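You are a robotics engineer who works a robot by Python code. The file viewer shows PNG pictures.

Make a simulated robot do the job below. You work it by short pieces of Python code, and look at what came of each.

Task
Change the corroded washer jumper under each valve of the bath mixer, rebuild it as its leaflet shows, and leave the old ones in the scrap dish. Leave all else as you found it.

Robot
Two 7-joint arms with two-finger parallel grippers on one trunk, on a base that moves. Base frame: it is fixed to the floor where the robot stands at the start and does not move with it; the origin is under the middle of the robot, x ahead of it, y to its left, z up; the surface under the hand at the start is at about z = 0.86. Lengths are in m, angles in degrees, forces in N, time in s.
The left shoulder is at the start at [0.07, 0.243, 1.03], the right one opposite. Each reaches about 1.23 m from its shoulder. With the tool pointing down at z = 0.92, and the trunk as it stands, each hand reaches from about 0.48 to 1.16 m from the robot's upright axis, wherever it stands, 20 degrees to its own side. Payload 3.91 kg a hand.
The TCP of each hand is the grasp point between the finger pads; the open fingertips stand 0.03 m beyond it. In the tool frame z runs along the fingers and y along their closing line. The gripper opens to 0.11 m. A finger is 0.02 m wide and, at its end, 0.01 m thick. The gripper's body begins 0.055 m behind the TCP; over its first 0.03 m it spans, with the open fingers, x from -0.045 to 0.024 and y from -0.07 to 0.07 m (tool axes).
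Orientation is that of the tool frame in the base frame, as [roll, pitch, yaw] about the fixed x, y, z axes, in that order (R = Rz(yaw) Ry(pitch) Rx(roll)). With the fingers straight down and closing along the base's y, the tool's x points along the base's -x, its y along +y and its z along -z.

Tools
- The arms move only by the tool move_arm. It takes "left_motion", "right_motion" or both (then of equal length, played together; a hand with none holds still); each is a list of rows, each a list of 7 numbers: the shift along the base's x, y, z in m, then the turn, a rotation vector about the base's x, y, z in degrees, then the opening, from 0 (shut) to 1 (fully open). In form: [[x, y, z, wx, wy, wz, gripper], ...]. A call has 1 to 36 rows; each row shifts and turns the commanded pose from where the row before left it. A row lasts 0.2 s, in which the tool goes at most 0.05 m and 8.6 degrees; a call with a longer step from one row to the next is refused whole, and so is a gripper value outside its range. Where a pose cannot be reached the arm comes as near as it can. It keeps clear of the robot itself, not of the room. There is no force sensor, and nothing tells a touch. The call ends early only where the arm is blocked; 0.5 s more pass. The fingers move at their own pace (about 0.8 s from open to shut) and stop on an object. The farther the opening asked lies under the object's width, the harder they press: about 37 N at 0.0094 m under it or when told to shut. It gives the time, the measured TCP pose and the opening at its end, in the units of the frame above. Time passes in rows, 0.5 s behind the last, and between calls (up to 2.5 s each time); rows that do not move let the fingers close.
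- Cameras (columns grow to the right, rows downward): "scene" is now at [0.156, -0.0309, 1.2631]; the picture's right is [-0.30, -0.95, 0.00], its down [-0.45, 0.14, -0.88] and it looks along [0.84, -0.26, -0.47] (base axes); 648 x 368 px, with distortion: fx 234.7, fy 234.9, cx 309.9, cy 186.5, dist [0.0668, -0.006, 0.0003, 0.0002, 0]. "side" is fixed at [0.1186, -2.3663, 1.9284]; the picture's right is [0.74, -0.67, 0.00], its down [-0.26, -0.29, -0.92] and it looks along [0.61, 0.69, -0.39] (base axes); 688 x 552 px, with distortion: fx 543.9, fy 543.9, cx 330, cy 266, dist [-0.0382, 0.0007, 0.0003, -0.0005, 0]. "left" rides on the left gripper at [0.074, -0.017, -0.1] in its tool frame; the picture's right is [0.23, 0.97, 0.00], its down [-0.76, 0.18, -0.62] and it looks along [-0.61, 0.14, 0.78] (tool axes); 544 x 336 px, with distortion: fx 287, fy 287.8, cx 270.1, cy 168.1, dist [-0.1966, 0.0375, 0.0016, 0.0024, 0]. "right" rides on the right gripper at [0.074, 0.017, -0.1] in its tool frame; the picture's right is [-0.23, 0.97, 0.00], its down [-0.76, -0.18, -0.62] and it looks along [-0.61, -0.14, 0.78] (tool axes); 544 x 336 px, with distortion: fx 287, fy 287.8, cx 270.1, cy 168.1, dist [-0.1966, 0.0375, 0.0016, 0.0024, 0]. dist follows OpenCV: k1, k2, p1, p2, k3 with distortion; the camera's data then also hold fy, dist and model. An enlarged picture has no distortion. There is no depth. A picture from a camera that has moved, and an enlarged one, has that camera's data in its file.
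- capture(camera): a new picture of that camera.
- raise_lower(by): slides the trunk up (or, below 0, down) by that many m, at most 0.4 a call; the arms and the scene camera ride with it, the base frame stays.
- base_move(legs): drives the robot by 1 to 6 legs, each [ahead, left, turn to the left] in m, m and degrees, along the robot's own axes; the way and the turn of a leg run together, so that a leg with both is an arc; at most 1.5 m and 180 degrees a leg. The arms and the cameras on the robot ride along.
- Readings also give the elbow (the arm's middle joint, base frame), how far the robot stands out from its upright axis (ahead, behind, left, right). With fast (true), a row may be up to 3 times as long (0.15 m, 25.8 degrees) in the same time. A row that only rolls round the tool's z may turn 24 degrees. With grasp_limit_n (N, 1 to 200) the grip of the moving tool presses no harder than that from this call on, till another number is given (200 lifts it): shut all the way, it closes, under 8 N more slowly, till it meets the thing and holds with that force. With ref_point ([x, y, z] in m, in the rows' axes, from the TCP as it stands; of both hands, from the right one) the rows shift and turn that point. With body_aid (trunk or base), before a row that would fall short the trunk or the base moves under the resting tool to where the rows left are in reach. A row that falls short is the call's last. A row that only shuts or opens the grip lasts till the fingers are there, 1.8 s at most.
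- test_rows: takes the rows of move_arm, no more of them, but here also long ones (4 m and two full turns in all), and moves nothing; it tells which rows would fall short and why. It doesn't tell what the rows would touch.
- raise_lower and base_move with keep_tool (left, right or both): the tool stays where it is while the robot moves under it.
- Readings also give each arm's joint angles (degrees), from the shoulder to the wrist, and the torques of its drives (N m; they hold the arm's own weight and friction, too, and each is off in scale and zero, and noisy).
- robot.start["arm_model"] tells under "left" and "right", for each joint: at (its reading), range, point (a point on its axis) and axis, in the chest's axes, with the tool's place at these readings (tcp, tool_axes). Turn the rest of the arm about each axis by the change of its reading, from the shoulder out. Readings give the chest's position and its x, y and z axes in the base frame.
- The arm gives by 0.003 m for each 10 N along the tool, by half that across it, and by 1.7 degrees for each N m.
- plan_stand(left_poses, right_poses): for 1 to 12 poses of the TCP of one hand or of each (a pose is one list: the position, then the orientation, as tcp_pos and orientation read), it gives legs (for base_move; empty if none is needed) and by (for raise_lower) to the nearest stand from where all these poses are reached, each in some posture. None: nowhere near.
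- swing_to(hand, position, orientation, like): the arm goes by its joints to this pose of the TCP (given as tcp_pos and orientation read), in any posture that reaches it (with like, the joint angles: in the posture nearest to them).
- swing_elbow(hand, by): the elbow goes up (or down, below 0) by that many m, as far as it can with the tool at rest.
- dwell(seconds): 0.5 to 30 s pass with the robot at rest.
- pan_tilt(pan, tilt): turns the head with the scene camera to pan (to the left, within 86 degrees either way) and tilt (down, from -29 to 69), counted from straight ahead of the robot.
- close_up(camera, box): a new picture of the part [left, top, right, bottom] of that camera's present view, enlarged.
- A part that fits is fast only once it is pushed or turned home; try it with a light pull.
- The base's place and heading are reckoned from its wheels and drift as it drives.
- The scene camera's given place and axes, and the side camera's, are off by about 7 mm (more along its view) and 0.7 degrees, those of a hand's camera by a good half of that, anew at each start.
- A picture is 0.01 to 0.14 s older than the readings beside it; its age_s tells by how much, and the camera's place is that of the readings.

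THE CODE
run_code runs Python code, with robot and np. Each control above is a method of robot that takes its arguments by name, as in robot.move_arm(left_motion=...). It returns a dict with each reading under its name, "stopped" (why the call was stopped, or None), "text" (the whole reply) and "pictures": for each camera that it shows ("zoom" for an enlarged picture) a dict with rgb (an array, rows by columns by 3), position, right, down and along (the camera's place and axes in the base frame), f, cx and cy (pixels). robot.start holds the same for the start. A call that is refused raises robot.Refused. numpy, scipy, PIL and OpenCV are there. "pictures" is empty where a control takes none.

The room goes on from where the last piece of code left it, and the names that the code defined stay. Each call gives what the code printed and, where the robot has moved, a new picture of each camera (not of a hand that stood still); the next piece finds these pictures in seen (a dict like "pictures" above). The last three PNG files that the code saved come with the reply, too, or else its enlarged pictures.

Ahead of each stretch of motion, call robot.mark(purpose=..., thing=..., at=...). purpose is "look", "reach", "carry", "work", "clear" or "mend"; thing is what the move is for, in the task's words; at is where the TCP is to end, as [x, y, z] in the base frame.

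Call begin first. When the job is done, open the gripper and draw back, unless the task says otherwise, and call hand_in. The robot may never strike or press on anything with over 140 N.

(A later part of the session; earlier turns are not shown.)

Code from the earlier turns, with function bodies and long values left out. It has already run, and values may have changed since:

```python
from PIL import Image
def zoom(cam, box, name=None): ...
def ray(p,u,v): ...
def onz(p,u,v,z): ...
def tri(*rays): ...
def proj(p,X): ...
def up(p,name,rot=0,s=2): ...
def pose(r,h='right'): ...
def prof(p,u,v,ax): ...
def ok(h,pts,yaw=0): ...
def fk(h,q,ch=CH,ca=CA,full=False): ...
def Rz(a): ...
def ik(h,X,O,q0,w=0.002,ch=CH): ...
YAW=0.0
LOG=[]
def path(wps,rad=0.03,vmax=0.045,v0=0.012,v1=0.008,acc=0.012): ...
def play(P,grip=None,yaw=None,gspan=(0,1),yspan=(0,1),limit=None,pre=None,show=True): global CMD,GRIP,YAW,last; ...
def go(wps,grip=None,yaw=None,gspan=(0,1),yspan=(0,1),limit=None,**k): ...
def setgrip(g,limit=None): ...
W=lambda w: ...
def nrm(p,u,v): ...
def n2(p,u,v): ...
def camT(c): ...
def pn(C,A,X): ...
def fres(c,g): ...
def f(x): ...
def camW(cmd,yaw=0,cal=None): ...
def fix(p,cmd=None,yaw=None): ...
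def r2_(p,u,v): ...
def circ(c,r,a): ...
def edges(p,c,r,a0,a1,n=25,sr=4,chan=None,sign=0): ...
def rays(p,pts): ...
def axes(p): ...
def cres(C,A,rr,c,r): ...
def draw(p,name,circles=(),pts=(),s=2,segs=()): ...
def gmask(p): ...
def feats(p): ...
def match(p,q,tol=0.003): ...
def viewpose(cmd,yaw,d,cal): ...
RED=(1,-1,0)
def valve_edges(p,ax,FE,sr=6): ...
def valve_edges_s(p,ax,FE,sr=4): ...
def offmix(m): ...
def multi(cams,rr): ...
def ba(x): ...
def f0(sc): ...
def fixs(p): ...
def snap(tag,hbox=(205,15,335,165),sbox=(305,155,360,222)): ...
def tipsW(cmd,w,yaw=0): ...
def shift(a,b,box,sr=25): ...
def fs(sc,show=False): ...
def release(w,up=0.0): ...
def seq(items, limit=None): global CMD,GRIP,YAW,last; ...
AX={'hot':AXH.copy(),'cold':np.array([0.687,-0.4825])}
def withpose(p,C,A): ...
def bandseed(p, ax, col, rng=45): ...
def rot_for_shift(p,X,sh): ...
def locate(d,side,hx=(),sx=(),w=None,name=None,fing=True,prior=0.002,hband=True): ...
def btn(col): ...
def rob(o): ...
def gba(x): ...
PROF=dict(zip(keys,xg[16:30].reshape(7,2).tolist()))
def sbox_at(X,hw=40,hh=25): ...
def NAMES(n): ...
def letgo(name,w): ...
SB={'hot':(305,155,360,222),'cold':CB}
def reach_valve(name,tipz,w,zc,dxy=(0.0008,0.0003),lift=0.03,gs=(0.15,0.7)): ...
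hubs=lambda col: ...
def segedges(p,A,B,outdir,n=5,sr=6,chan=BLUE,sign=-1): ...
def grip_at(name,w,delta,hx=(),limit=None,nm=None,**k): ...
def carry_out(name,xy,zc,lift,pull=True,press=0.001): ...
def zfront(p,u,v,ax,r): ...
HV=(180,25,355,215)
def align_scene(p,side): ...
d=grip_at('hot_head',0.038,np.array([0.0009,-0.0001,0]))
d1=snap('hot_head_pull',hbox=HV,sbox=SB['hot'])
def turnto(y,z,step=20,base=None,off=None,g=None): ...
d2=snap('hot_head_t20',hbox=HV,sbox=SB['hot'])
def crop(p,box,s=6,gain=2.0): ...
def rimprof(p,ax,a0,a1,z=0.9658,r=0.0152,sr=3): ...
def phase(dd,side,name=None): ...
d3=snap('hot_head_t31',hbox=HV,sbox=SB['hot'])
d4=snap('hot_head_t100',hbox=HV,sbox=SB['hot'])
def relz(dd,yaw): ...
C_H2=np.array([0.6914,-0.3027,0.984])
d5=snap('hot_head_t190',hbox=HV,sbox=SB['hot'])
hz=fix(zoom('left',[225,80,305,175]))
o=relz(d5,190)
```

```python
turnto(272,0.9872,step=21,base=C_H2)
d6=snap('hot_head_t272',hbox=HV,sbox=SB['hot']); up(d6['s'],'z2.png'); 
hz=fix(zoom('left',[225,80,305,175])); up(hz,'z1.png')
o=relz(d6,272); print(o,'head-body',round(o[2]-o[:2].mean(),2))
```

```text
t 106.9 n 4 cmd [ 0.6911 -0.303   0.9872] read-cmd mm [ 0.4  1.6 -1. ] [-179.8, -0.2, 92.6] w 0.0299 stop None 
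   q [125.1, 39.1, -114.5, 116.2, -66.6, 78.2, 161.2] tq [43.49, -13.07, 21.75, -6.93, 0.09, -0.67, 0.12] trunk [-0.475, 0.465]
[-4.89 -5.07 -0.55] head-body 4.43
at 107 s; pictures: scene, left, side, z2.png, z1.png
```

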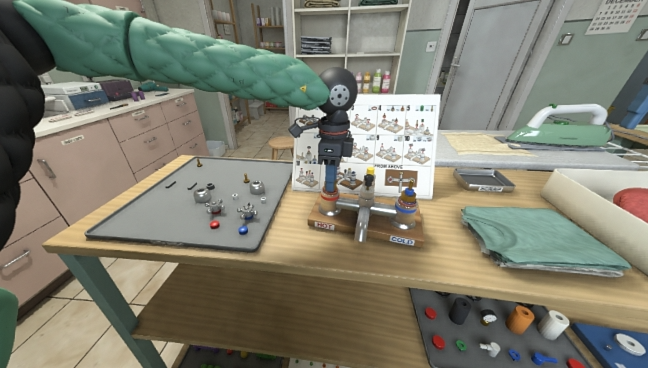

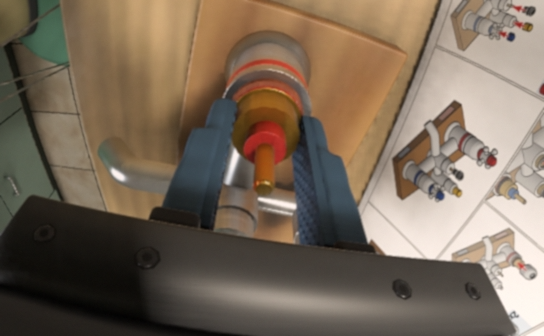

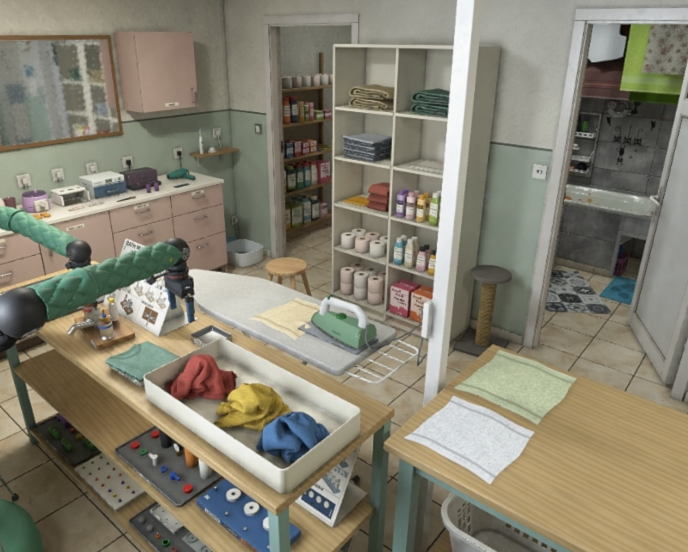

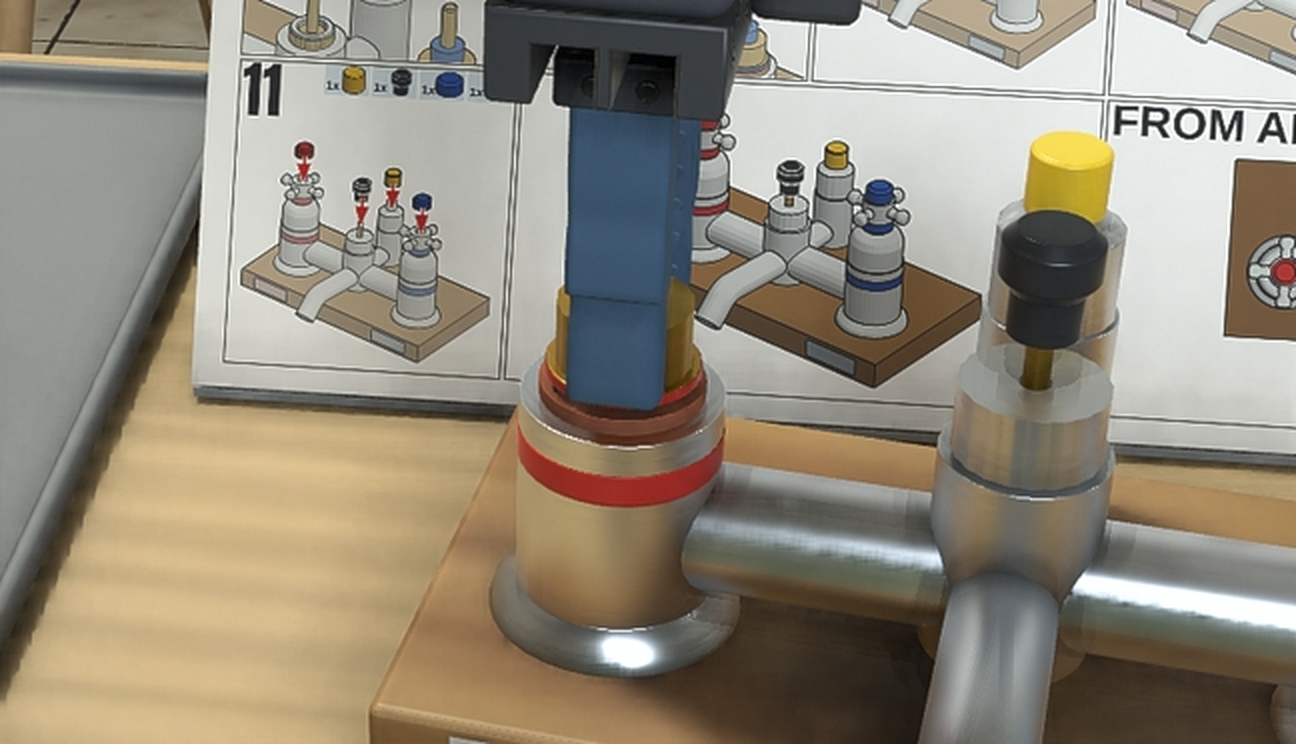

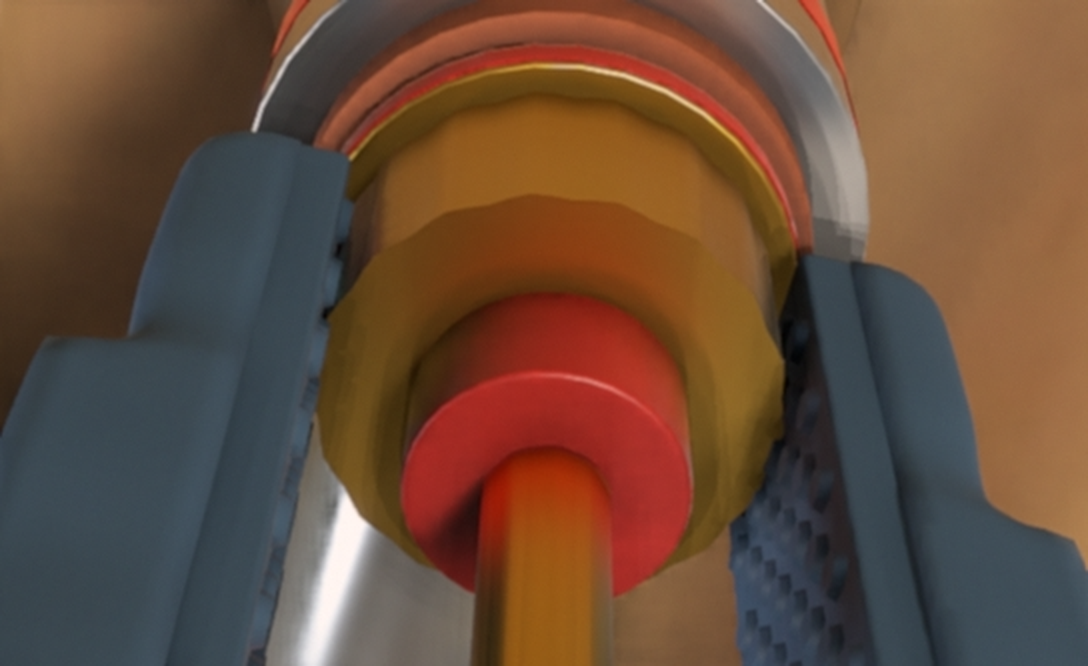

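```python
def roll(y,step=23.5):
    n=int(np.ceil(abs(y-YAW)/step)); return {'P':[None]*n,'to':y}
def roll_items(y0,y1,pos,step=23.5):
    n=int(np.ceil(abs(y1-y0)/step)); return [{'P':[np.array(pos)]*n,'yaw':y1}]
robot.mark(purpose='work',thing=NAMES('hot_head'),at=[0.6914,-0.3022,0.9845])
p=np.array([0.6914,-0.3022,0.9845])
seq([{'g':W(0.044)},{'P':[p],'yaw':264}]+roll_items(264,-50,p))
d7=snap('hot_head_re',hbox=HV,sbox=SB['hot']); locate(d7,'hot',fing=False,prior=0.001); up(d7['s'],'z2.png'); up(d7['h'],'z1.png')
print('valve',shift(d['s'],d7['s'],(255,240,365,345)),'spindle',shift(d['s'],d7['s'],(298,84,328,125)))
```

```text
t 110.8 n 16 cmd [ 0.6914 -0.3022  0.9845] read-cmd mm [-0.9  0.6  0.3] [180.0, -0.1, 130.2] w 0.0437 stop None 
   q [101.9, 42.5, -86.5, 116.3, -77.5, 96.1, -155.4] tq [40.35, -5.28, 19.39, -2.88, -0.45, 0.37, 0.07] trunk [-0.475, 0.465]
tip-axis mm [ 0.18 -1.57] tip z 0.9533 dev mm [-0.02 -1.59 -1.2 ] rot [-0.03  0.01  0.  ] rms 0.46 nf [0, 0]
valve (array([ 1.3939, -4.84  ]), np.float32(0.98869526)) spindle (array([-17.057 ,   3.4424]), np.float32(0.62917846))
at 111 s; pictures: scene, left, side, z2.png, z1.png
```

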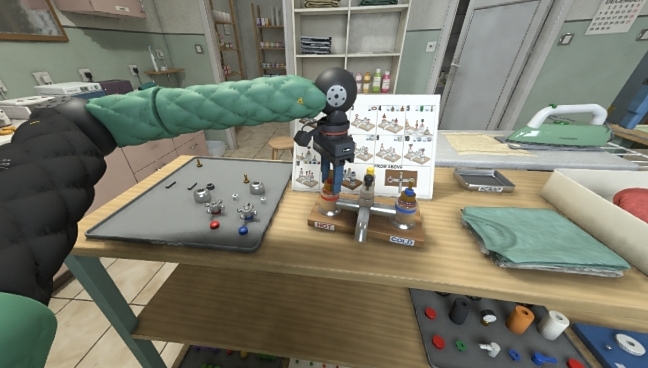

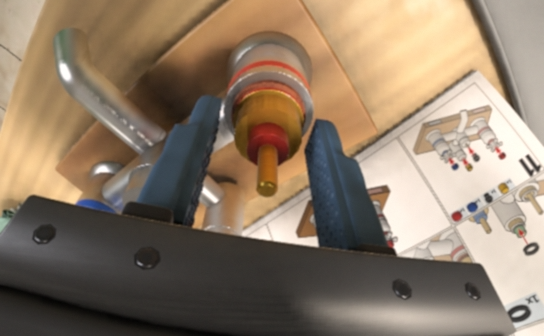

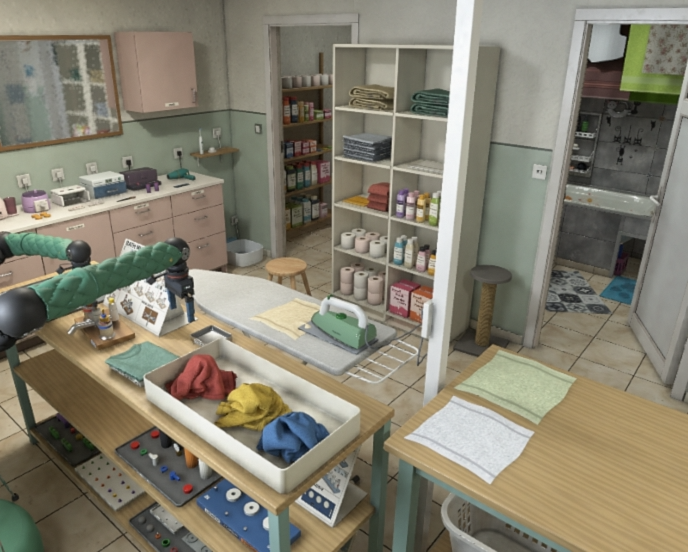

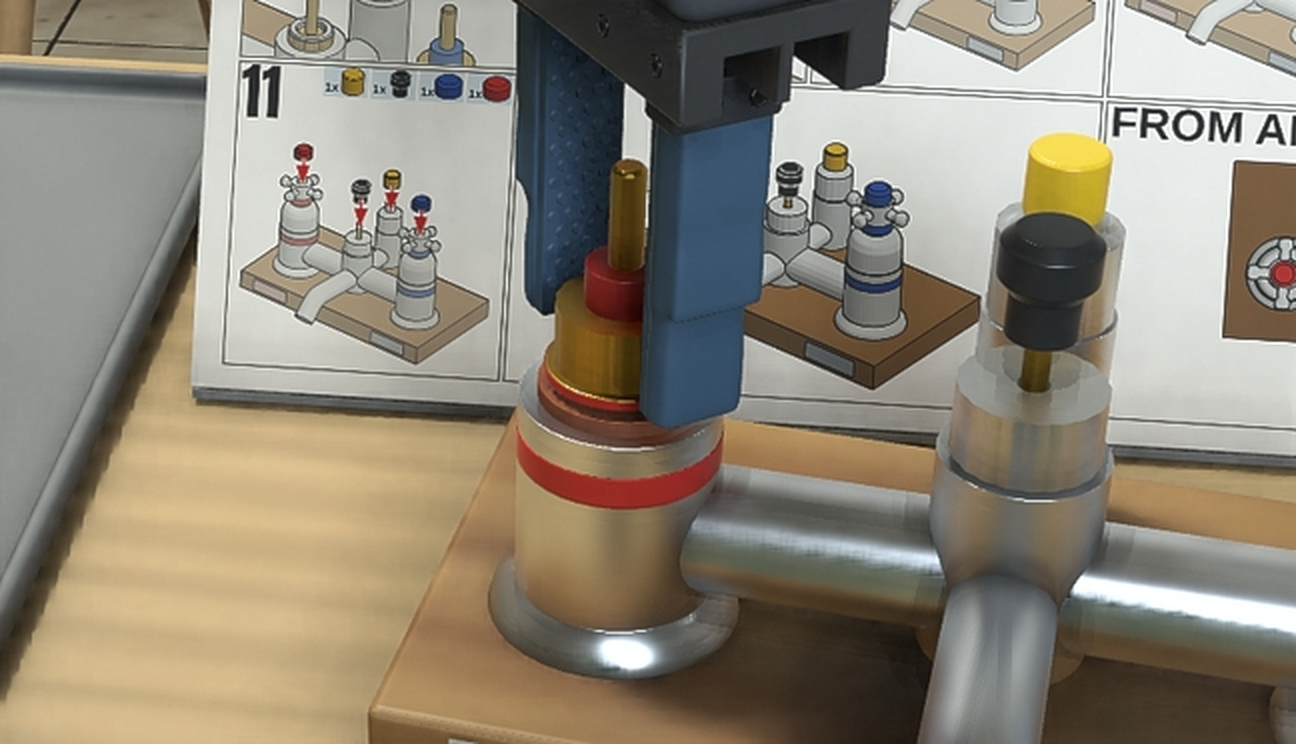

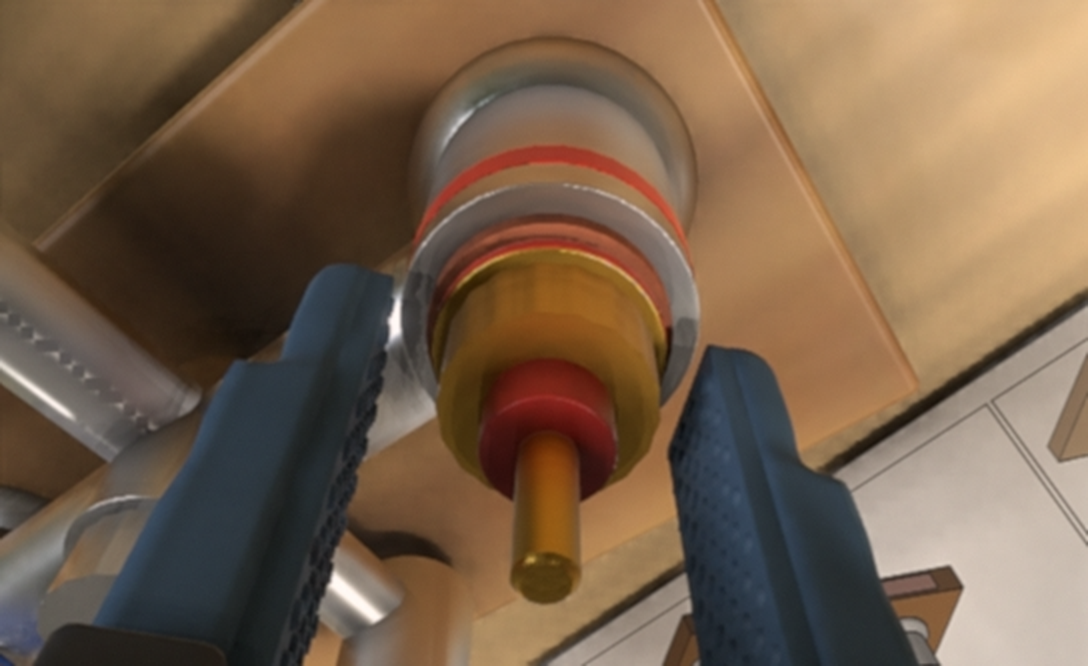

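```python
p=np.array([0.6914,-0.3012,0.9860])
seq([{'P':[p],'g':W(0.038)},{'P':[p],'g':W(0.038)},{'g':0}])
d8=snap('hot_head_re2',hbox=HV,sbox=SB['hot']); locate(d8,'hot',fing=False,prior=0.001)
def screw(y,z,xy1,step=23.5):
    # turns about the valve's axis; rows that also shift may turn 8.6 degrees, so shift in the first row only
    a=8*np.sign(y-YAW); q=np.r_[xy1,z]
    return seq([{'P':[q],'yaw':YAW+a}]+roll_items(YAW+a,y,q,step))
screw(70,0.9882,(0.6914,-0.3020))
d9=snap('hot_head_u380',hbox=HV,sbox=SB['hot']); up(d9['s'],'z2.png'); up(d9['h'],'z1.png')
```

```text
t 111.8 n 3 cmd [ 0.6914 -0.3012  0.986 ] read-cmd mm [0.  0.4 1.5] [179.9, -0.2, 130.2] w 0.03 stop None 
   q [102.1, 42.5, -86.5, 116.2, -77.3, 96.4, -155.5] tq [40.24, -6.36, 19.11, -2.58, 0.08, 0.02, 0.27] trunk [-0.475, 0.465]
tip-axis mm [ 0.75 -0.27] tip z 0.9556 dev mm [ 0.54 -1.29 -0.4 ] rot [-0.    0.02  0.  ] rms 0.41 nf [0, 0]
t 113.5 n 6 cmd [ 0.6914 -0.302   0.9882] read-cmd mm [-0.9  1.8  1.5] [179.8, -0.2, -109.7] w 0.0304 stop None 
   q [109.0, 42.5, -94.8, 116.1, -74.1, 91.0, -37.0] tq [42.26, -7.49, 19.26, -3.87, -0.29, -0.16, -0.11] trunk [-0.475, 0.465]
at 113 s; pictures: scene, left, side, z2.png, z1.png
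```

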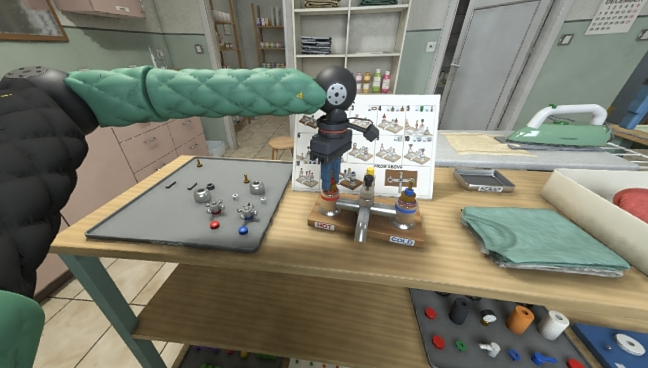

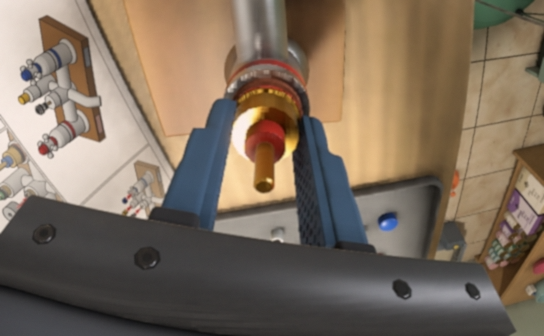

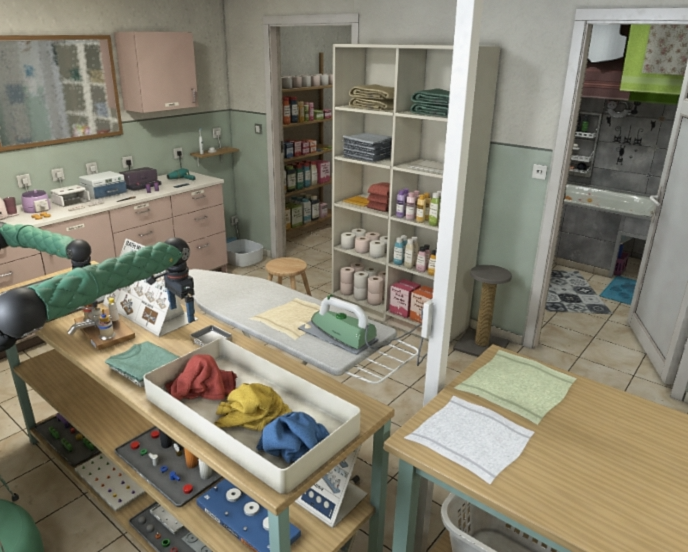

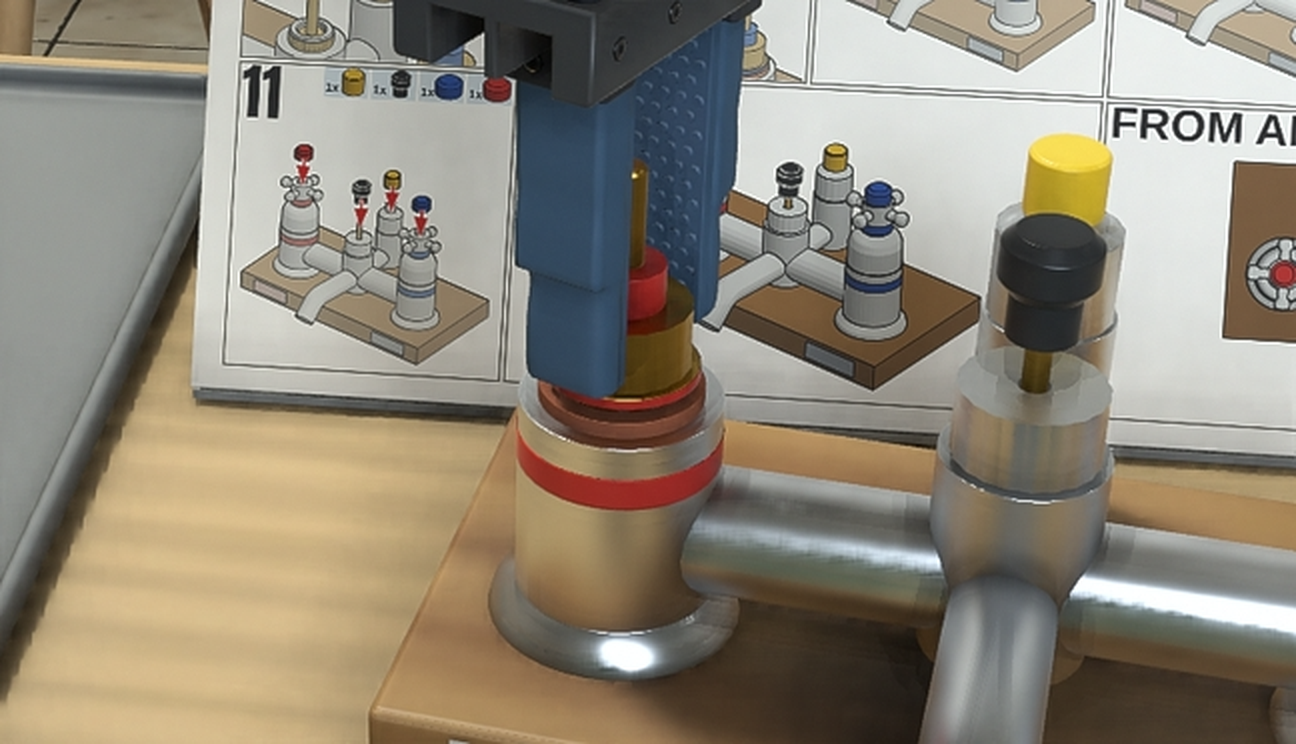

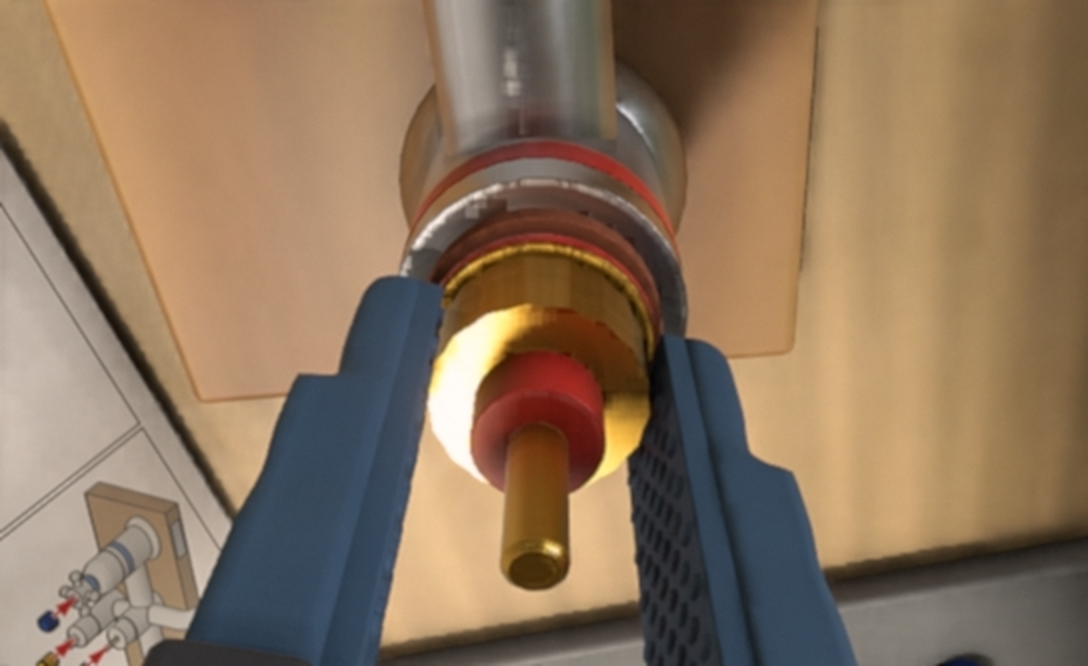

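```python
print('in hand spindle',shift(d8['h'],d9['h'],(245,255,295,310)),'gland',shift(d8['h'],d9['h'],(232,172,310,215)))
print('scene valve',shift(d7['s'],d9['s'],(255,245,365,345)))
Image.fromarray(np.hstack([crop(d8['h'],(205,100,340,310),3,1.5),crop(d9['h'],(205,100,340,310),3,1.5)])).save('z1.png')
Image.fromarray(np.hstack([crop(d['s'],(255,75,370,250),3,1.3),crop(d5['s'],(258,72,373,247),3,1.3),crop(d7['s'],(256,70,371,245),3,1.3),crop(d9['s'],(256,70,371,245),3,1.3)])).save('z2.png')
hz=fix(zoom('left',[225,80,305,175])); up(hz,'z3.png')
for l in LOG[-12:]: print(l[0],l[1],((l[2]-l[0])*1e3).round(1),l[3],l[4],l[6])
```

```text
in hand spindle (array([ 1.2611, -0.7681]), np.float32(0.7764712)) gland (array([10.4658, 25.    ]), np.float32(0.16557424))
scene valve (array([0.2724, 0.6719]), np.float32(0.98689574))
[ 0.757  -0.058   0.8966] 0.0 [ 0.8  0.1 -0.2] [ 179.8   -0.1 -179.5] 0.0603 [38.21 -4.67 20.48 -1.12 -0.21  0.12 -0.1 ]
[ 0.6909 -0.3019  0.983 ] 0.0 [-2.6  2.6  2. ] [ 179.5    0.  -179.5] 0.0456 [42.47 -3.53 19.69 -3.4  -0.35  0.05  0.  ]
[ 0.6918 -0.302   0.983 ] 0.0 [-1.   1.   0.8] [ 179.8    0.1 -179.6] 0.0303 [39.01 -4.92 16.8  -3.45 -0.3   0.37  0.21]
[ 0.6918 -0.302   0.987 ] 0.0 [-0.9  1.  -3.2] [ 179.8    0.  -179.6] 0.0303 [47.5  -4.7  22.36 -6.05 -0.61  0.09 -0.05]
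[ 0.6917 -0.3018  0.984 ] 20.0 [-0.6  2.3  0.4] [ 179.9   -0.3 -160.1] 0.0299 [42.56 -6.97 20.07 -4.65 -0.08 -0.49  0.11]
[ 0.6917 -0.3018  0.984 ] 31.0 [-0.6  2.5  0.5] [ 179.7   -0.2 -149. ] 0.0299 [43.79 -9.3  20.27 -4.81 -0.05 -1.07  0.31]
[ 0.6908 -0.3019  0.9855] 100.0 [-1.   3.8 -0.2] [179.9   0.4 -79.8] 0.0299 [ 44.94 -11.01  21.68  -5.41  -0.62  -1.85   0.06]
[ 0.6908 -0.3028  0.9868] 190.0 [-1.5  1.2 -2.3] [-179.8    0.3   10.2] 0.0299 [ 45.33 -10.83  21.74  -6.16  -0.35  -1.39  -0.04]
[ 0.6911 -0.303   0.9872] 272.0 [ 0.4  1.6 -1. ] [-179.8   -0.2   92.6] 0.0299 [ 43.49 -13.07  21.75  -6.93   0.09  -0.67   0.12]
[ 0.6914 -0.3022  0.9845] -50.0 [-0.9  0.6  0.3] [180.   -0.1 130.2] 0.0437 [40.35 -5.28 19.39 -2.88 -0.45  0.37  0.07]
[ 0.6914 -0.3012  0.986 ] -50.0 [0.  0.4 1.5] [179.9  -0.2 130.2] 0.03 [40.24 -6.36 19.11 -2.58  0.08  0.02  0.27]
[ 0.6914 -0.302   0.9882] 70.0 [-0.9  1.8  1.5] [ 179.8   -0.2 -109.7] 0.0304 [42.26 -7.49 19.26 -3.87 -0.29 -0.16 -0.11]
at 113 s; pictures: z1.png, z2.png, z3.png
```

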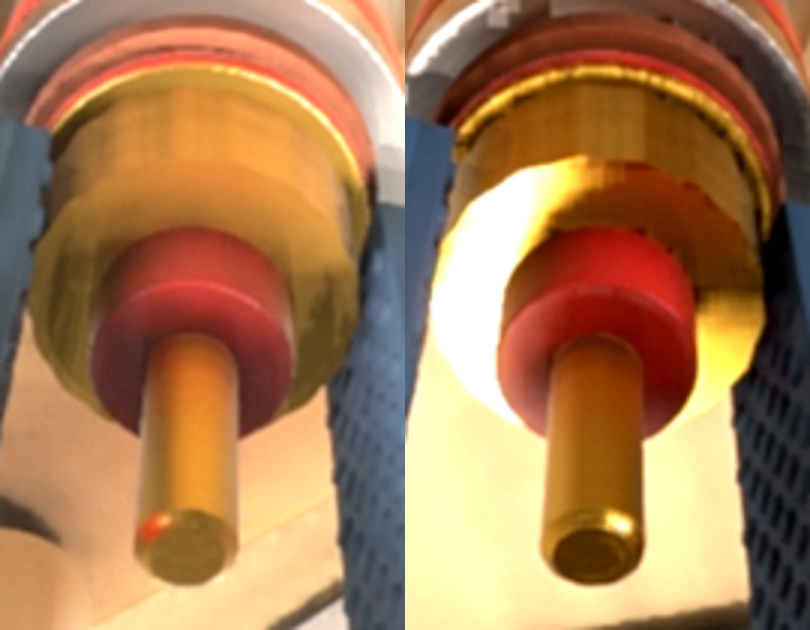

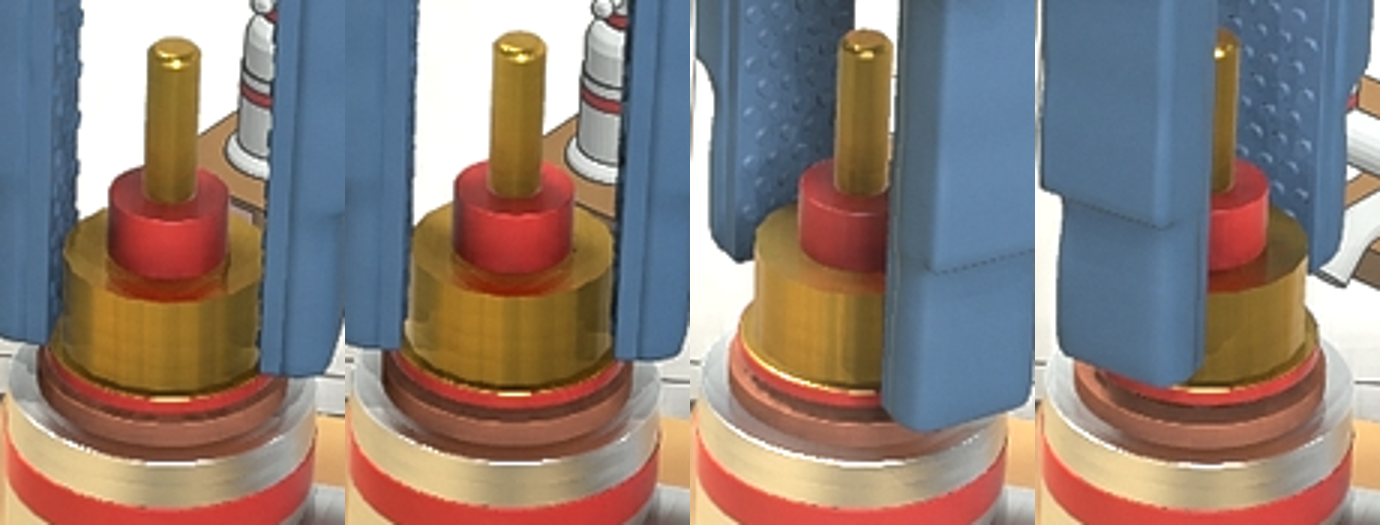

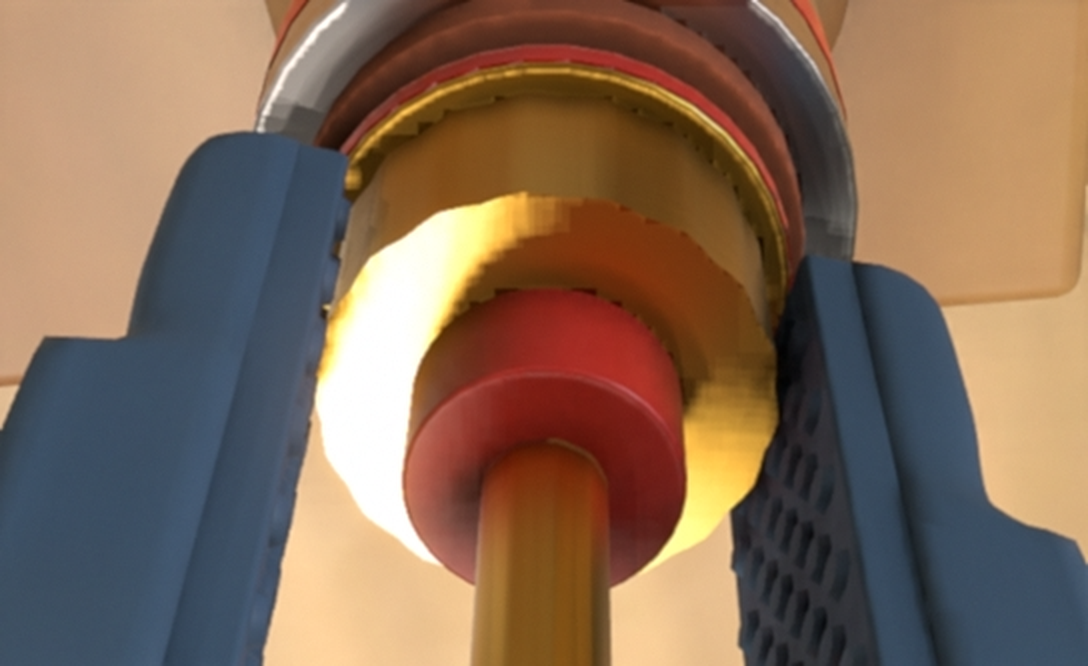

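```python
screw(190,0.9895,(0.6912,-0.3028))
d10=snap('hot_head_u500',hbox=HV,sbox=SB['hot']); up(d10['s'],'z2.png'); up(d10['h'],'z1.png')
print('valve',shift(d['s'],d10['s'],(255,240,365,345)),'spindle',shift(d['s'],d10['s'],(298,84,328,125)),'gland',shift(d['s'],d10['s'],(288,135,333,172)))
print('in hand spindle',shift(d8['h'],d10['h'],(245,255,295,310)))
```

```text
t 115.2 n 6 cmd [ 0.6912 -0.3028  0.9895] read-cmd mm [ 1.   0.9 -0.5] [179.9, 0.2, 10.4] w 0.0301 stop None 
   q [118.4, 41.2, -105.8, 116.1, -69.8, 83.9, 80.9] tq [42.55, -12.39, 19.77, -3.62, 0.6, -1.18, -0.31] trunk [-0.475, 0.465]
valve (array([ 2.4083, -6.8056]), np.float32(0.9849988)) spindle (array([  3.0486, -12.8282]), np.float32(0.92080027)) gland (array([  2.7115, -12.4758]), np.float32(0.92675626))
in hand spindle (array([  3.9063, -13.622 ]), np.float32(0.5395446))
at 115 s; pictures: scene, left, side, z2.png, z1.png
```

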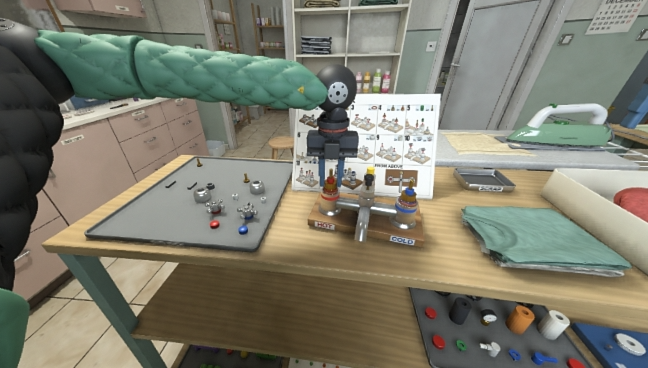

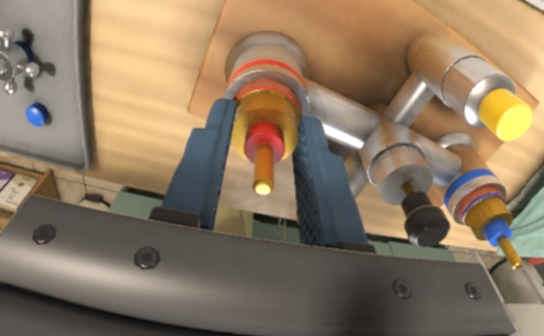

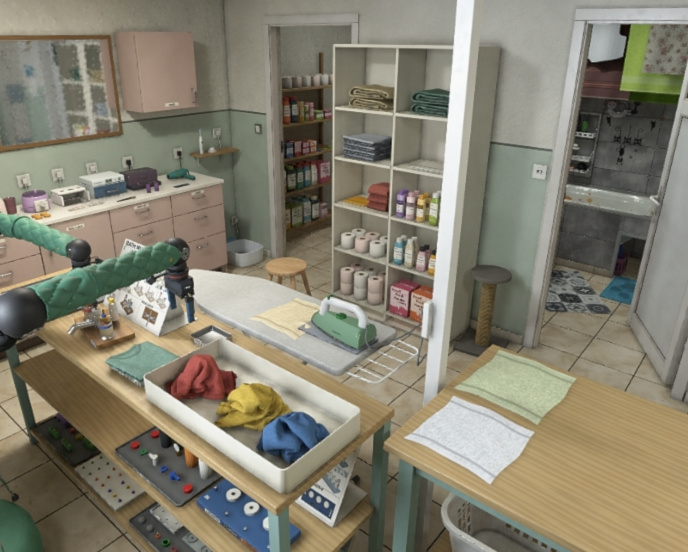

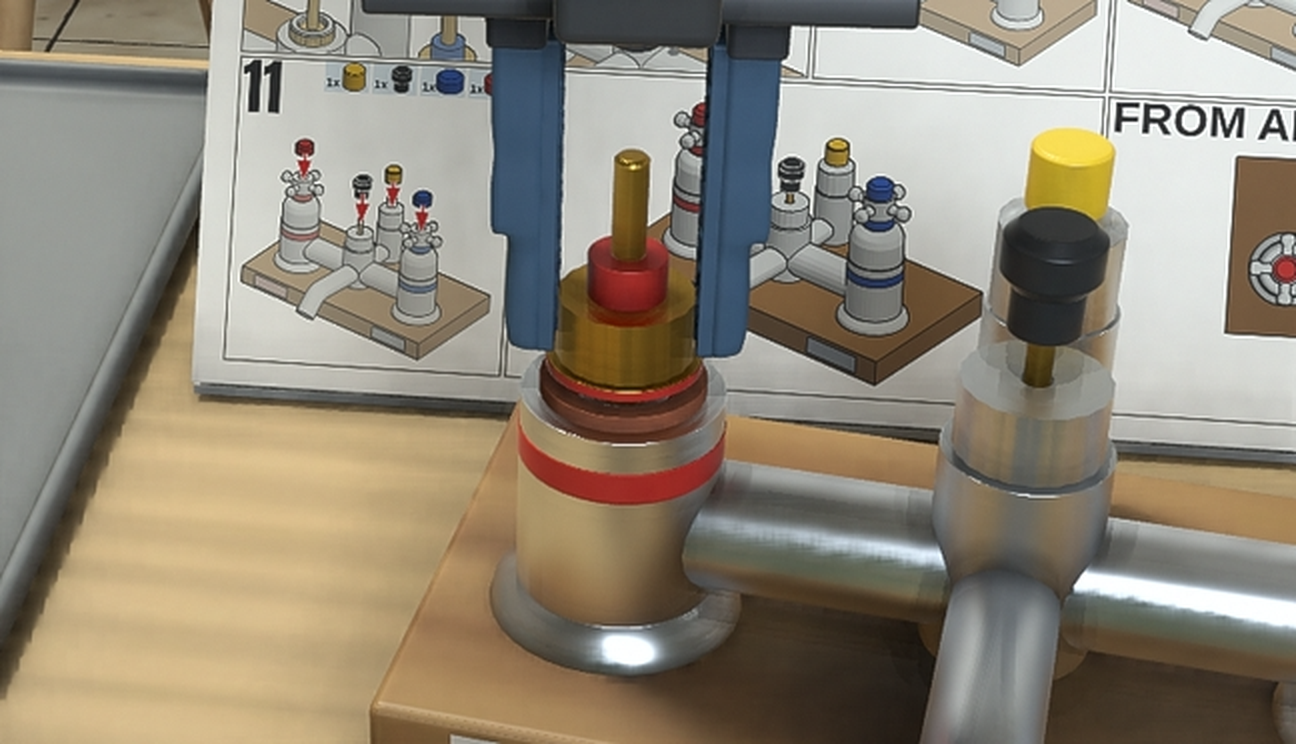

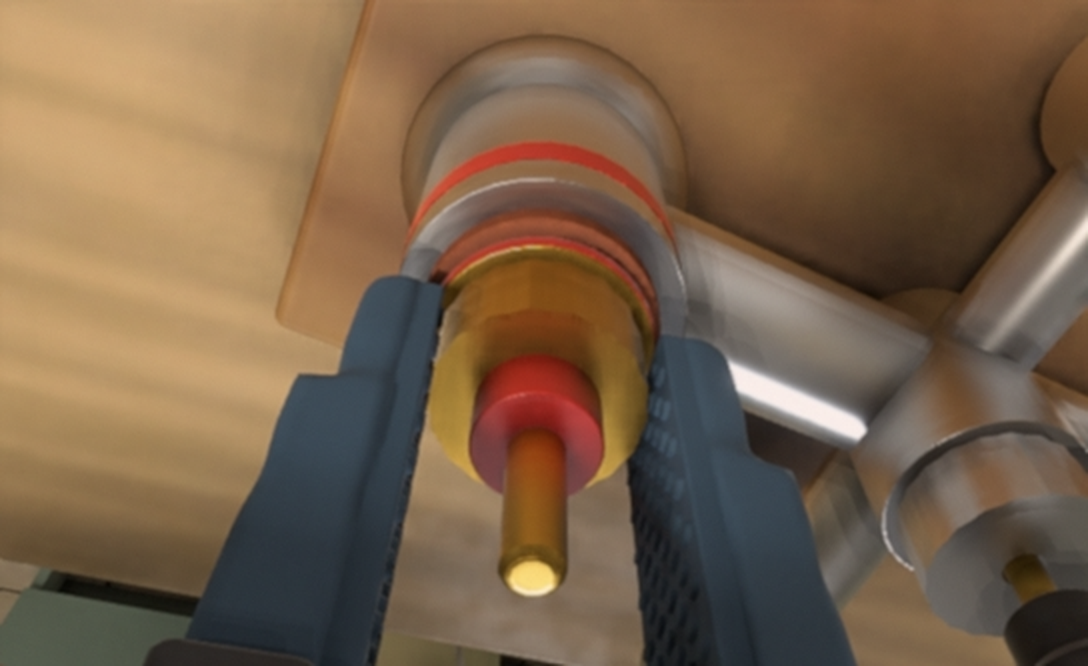

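```python
screw(274,0.9907,(0.6912,-0.3030))
d11=snap('hot_head_u584',hbox=HV,sbox=SB['hot']); up(d11['s'],'z2.png'); up(d11['h'],'z1.png')
```

```text
t 116.6 n 5 cmd [ 0.6912 -0.303   0.9907] read-cmd mm [ 0.5  0.9 -1.2] [-180.0, -0.6, 94.2] w 0.0301 stop None 
   q [125.5, 38.9, -114.7, 116.1, -66.4, 78.4, 162.6] tq [41.96, -13.46, 20.75, -7.2, 0.18, -2.23, 0.29] trunk [-0.475, 0.465]
at 117 s; pictures: scene, left, side, z2.png, z1.png
```

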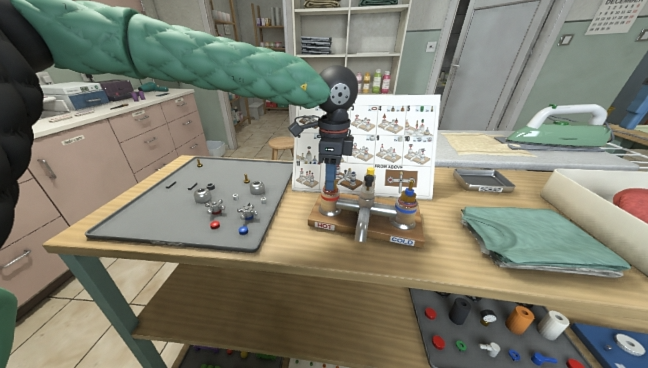

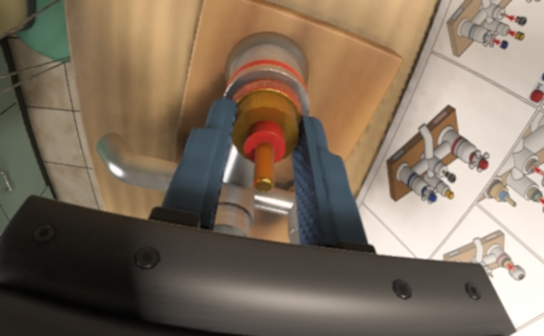

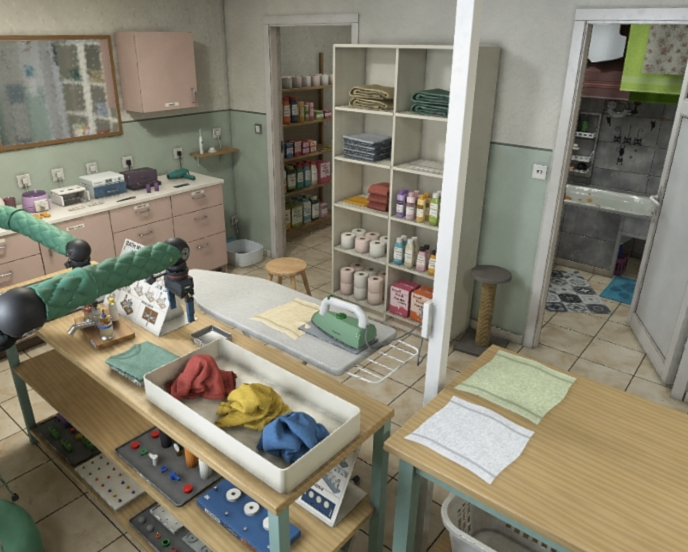

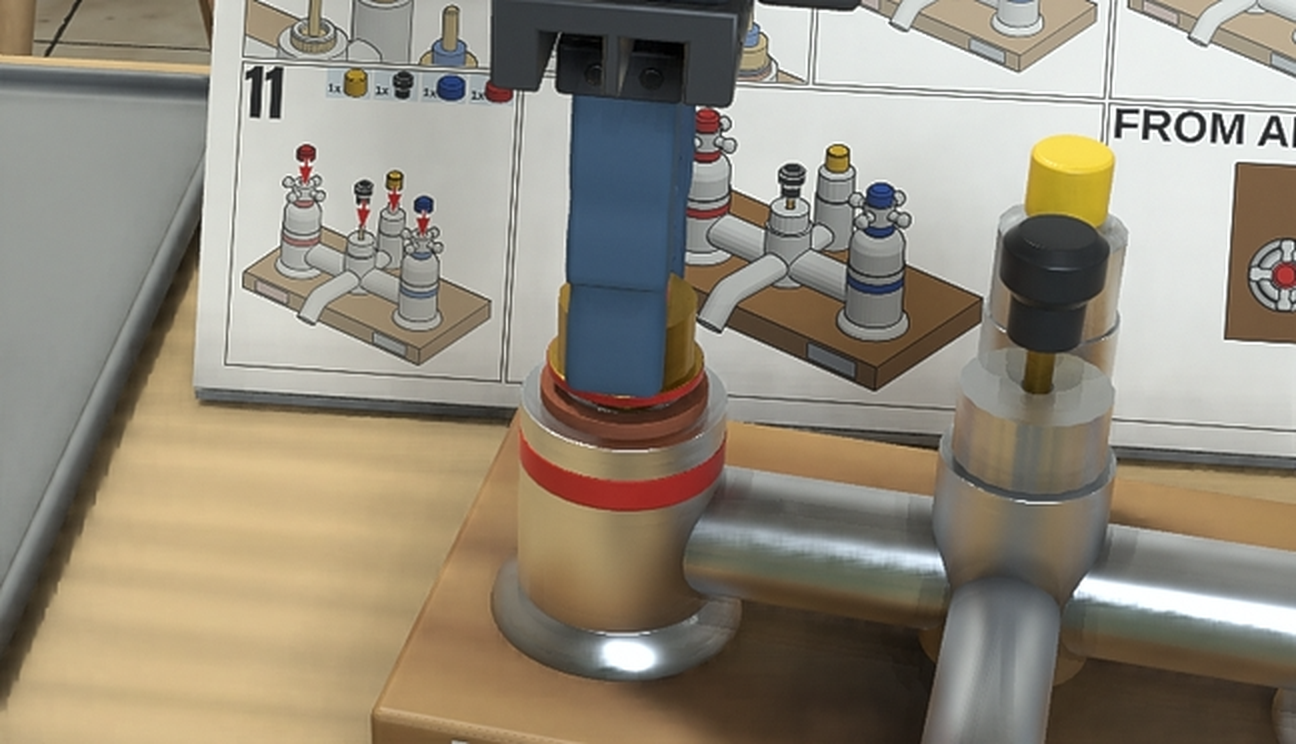

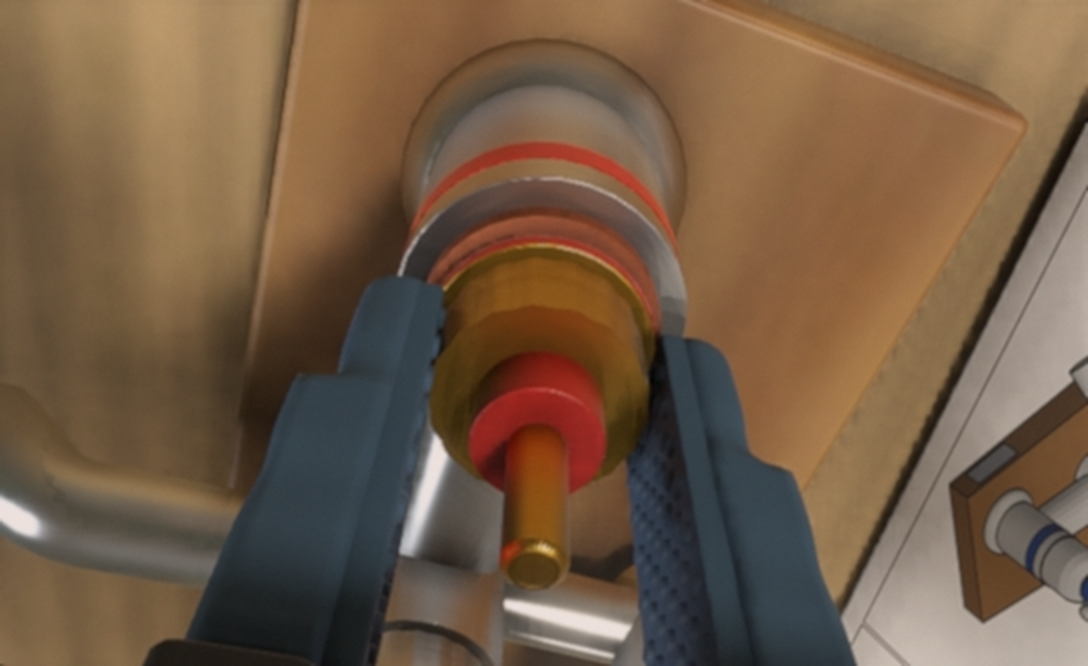

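```python
p=np.array([0.6912,-0.3012,0.9878])
seq([{'g':W(0.044)},{'P':[p],'yaw':266}]+roll_items(266,0,p))
d12=snap('hot_head_re3',hbox=HV,sbox=SB['hot']); locate(d12,'hot'); up(d12['s'],'z2.png'); up(d12['h'],'z1.png')
print('valve',shift(d['s'],d12['s'],(255,240,365,345)),'spindle',shift(d['s'],d12['s'],(298,84,328,125)),'gland',shift(d['s'],d12['s'],(288,135,333,172)))
```

```text
t 120.1 n 14 cmd [ 0.6912 -0.3012  0.9878] read-cmd mm [-1.7  1.   1.2] [179.9, 0.0, 179.8] w 0.0439 stop None 
   q [104.2, 42.6, -89.1, 116.4, -76.4, 94.7, -106.1] tq [41.94, -6.7, 18.6, -4.23, -0.14, 0.11, 0.1] trunk [-0.475, 0.465]
tip-axis mm [-0.63  0.33] tip z 0.9580 dev mm [-0.6  -0.68  0.25] rot [0.   0.   0.01] rms 0.39 nf [5, 5]
valve (array([ 1.4993, -2.4793]), np.float32(0.98396075)) spindle (array([ 1.7431, -8.3942]), np.float32(0.9163845)) gland (array([ 1.6697, -8.4443]), np.float32(0.91869634))
at 120 s; pictures: scene, left, side, z2.png, z1.png
```

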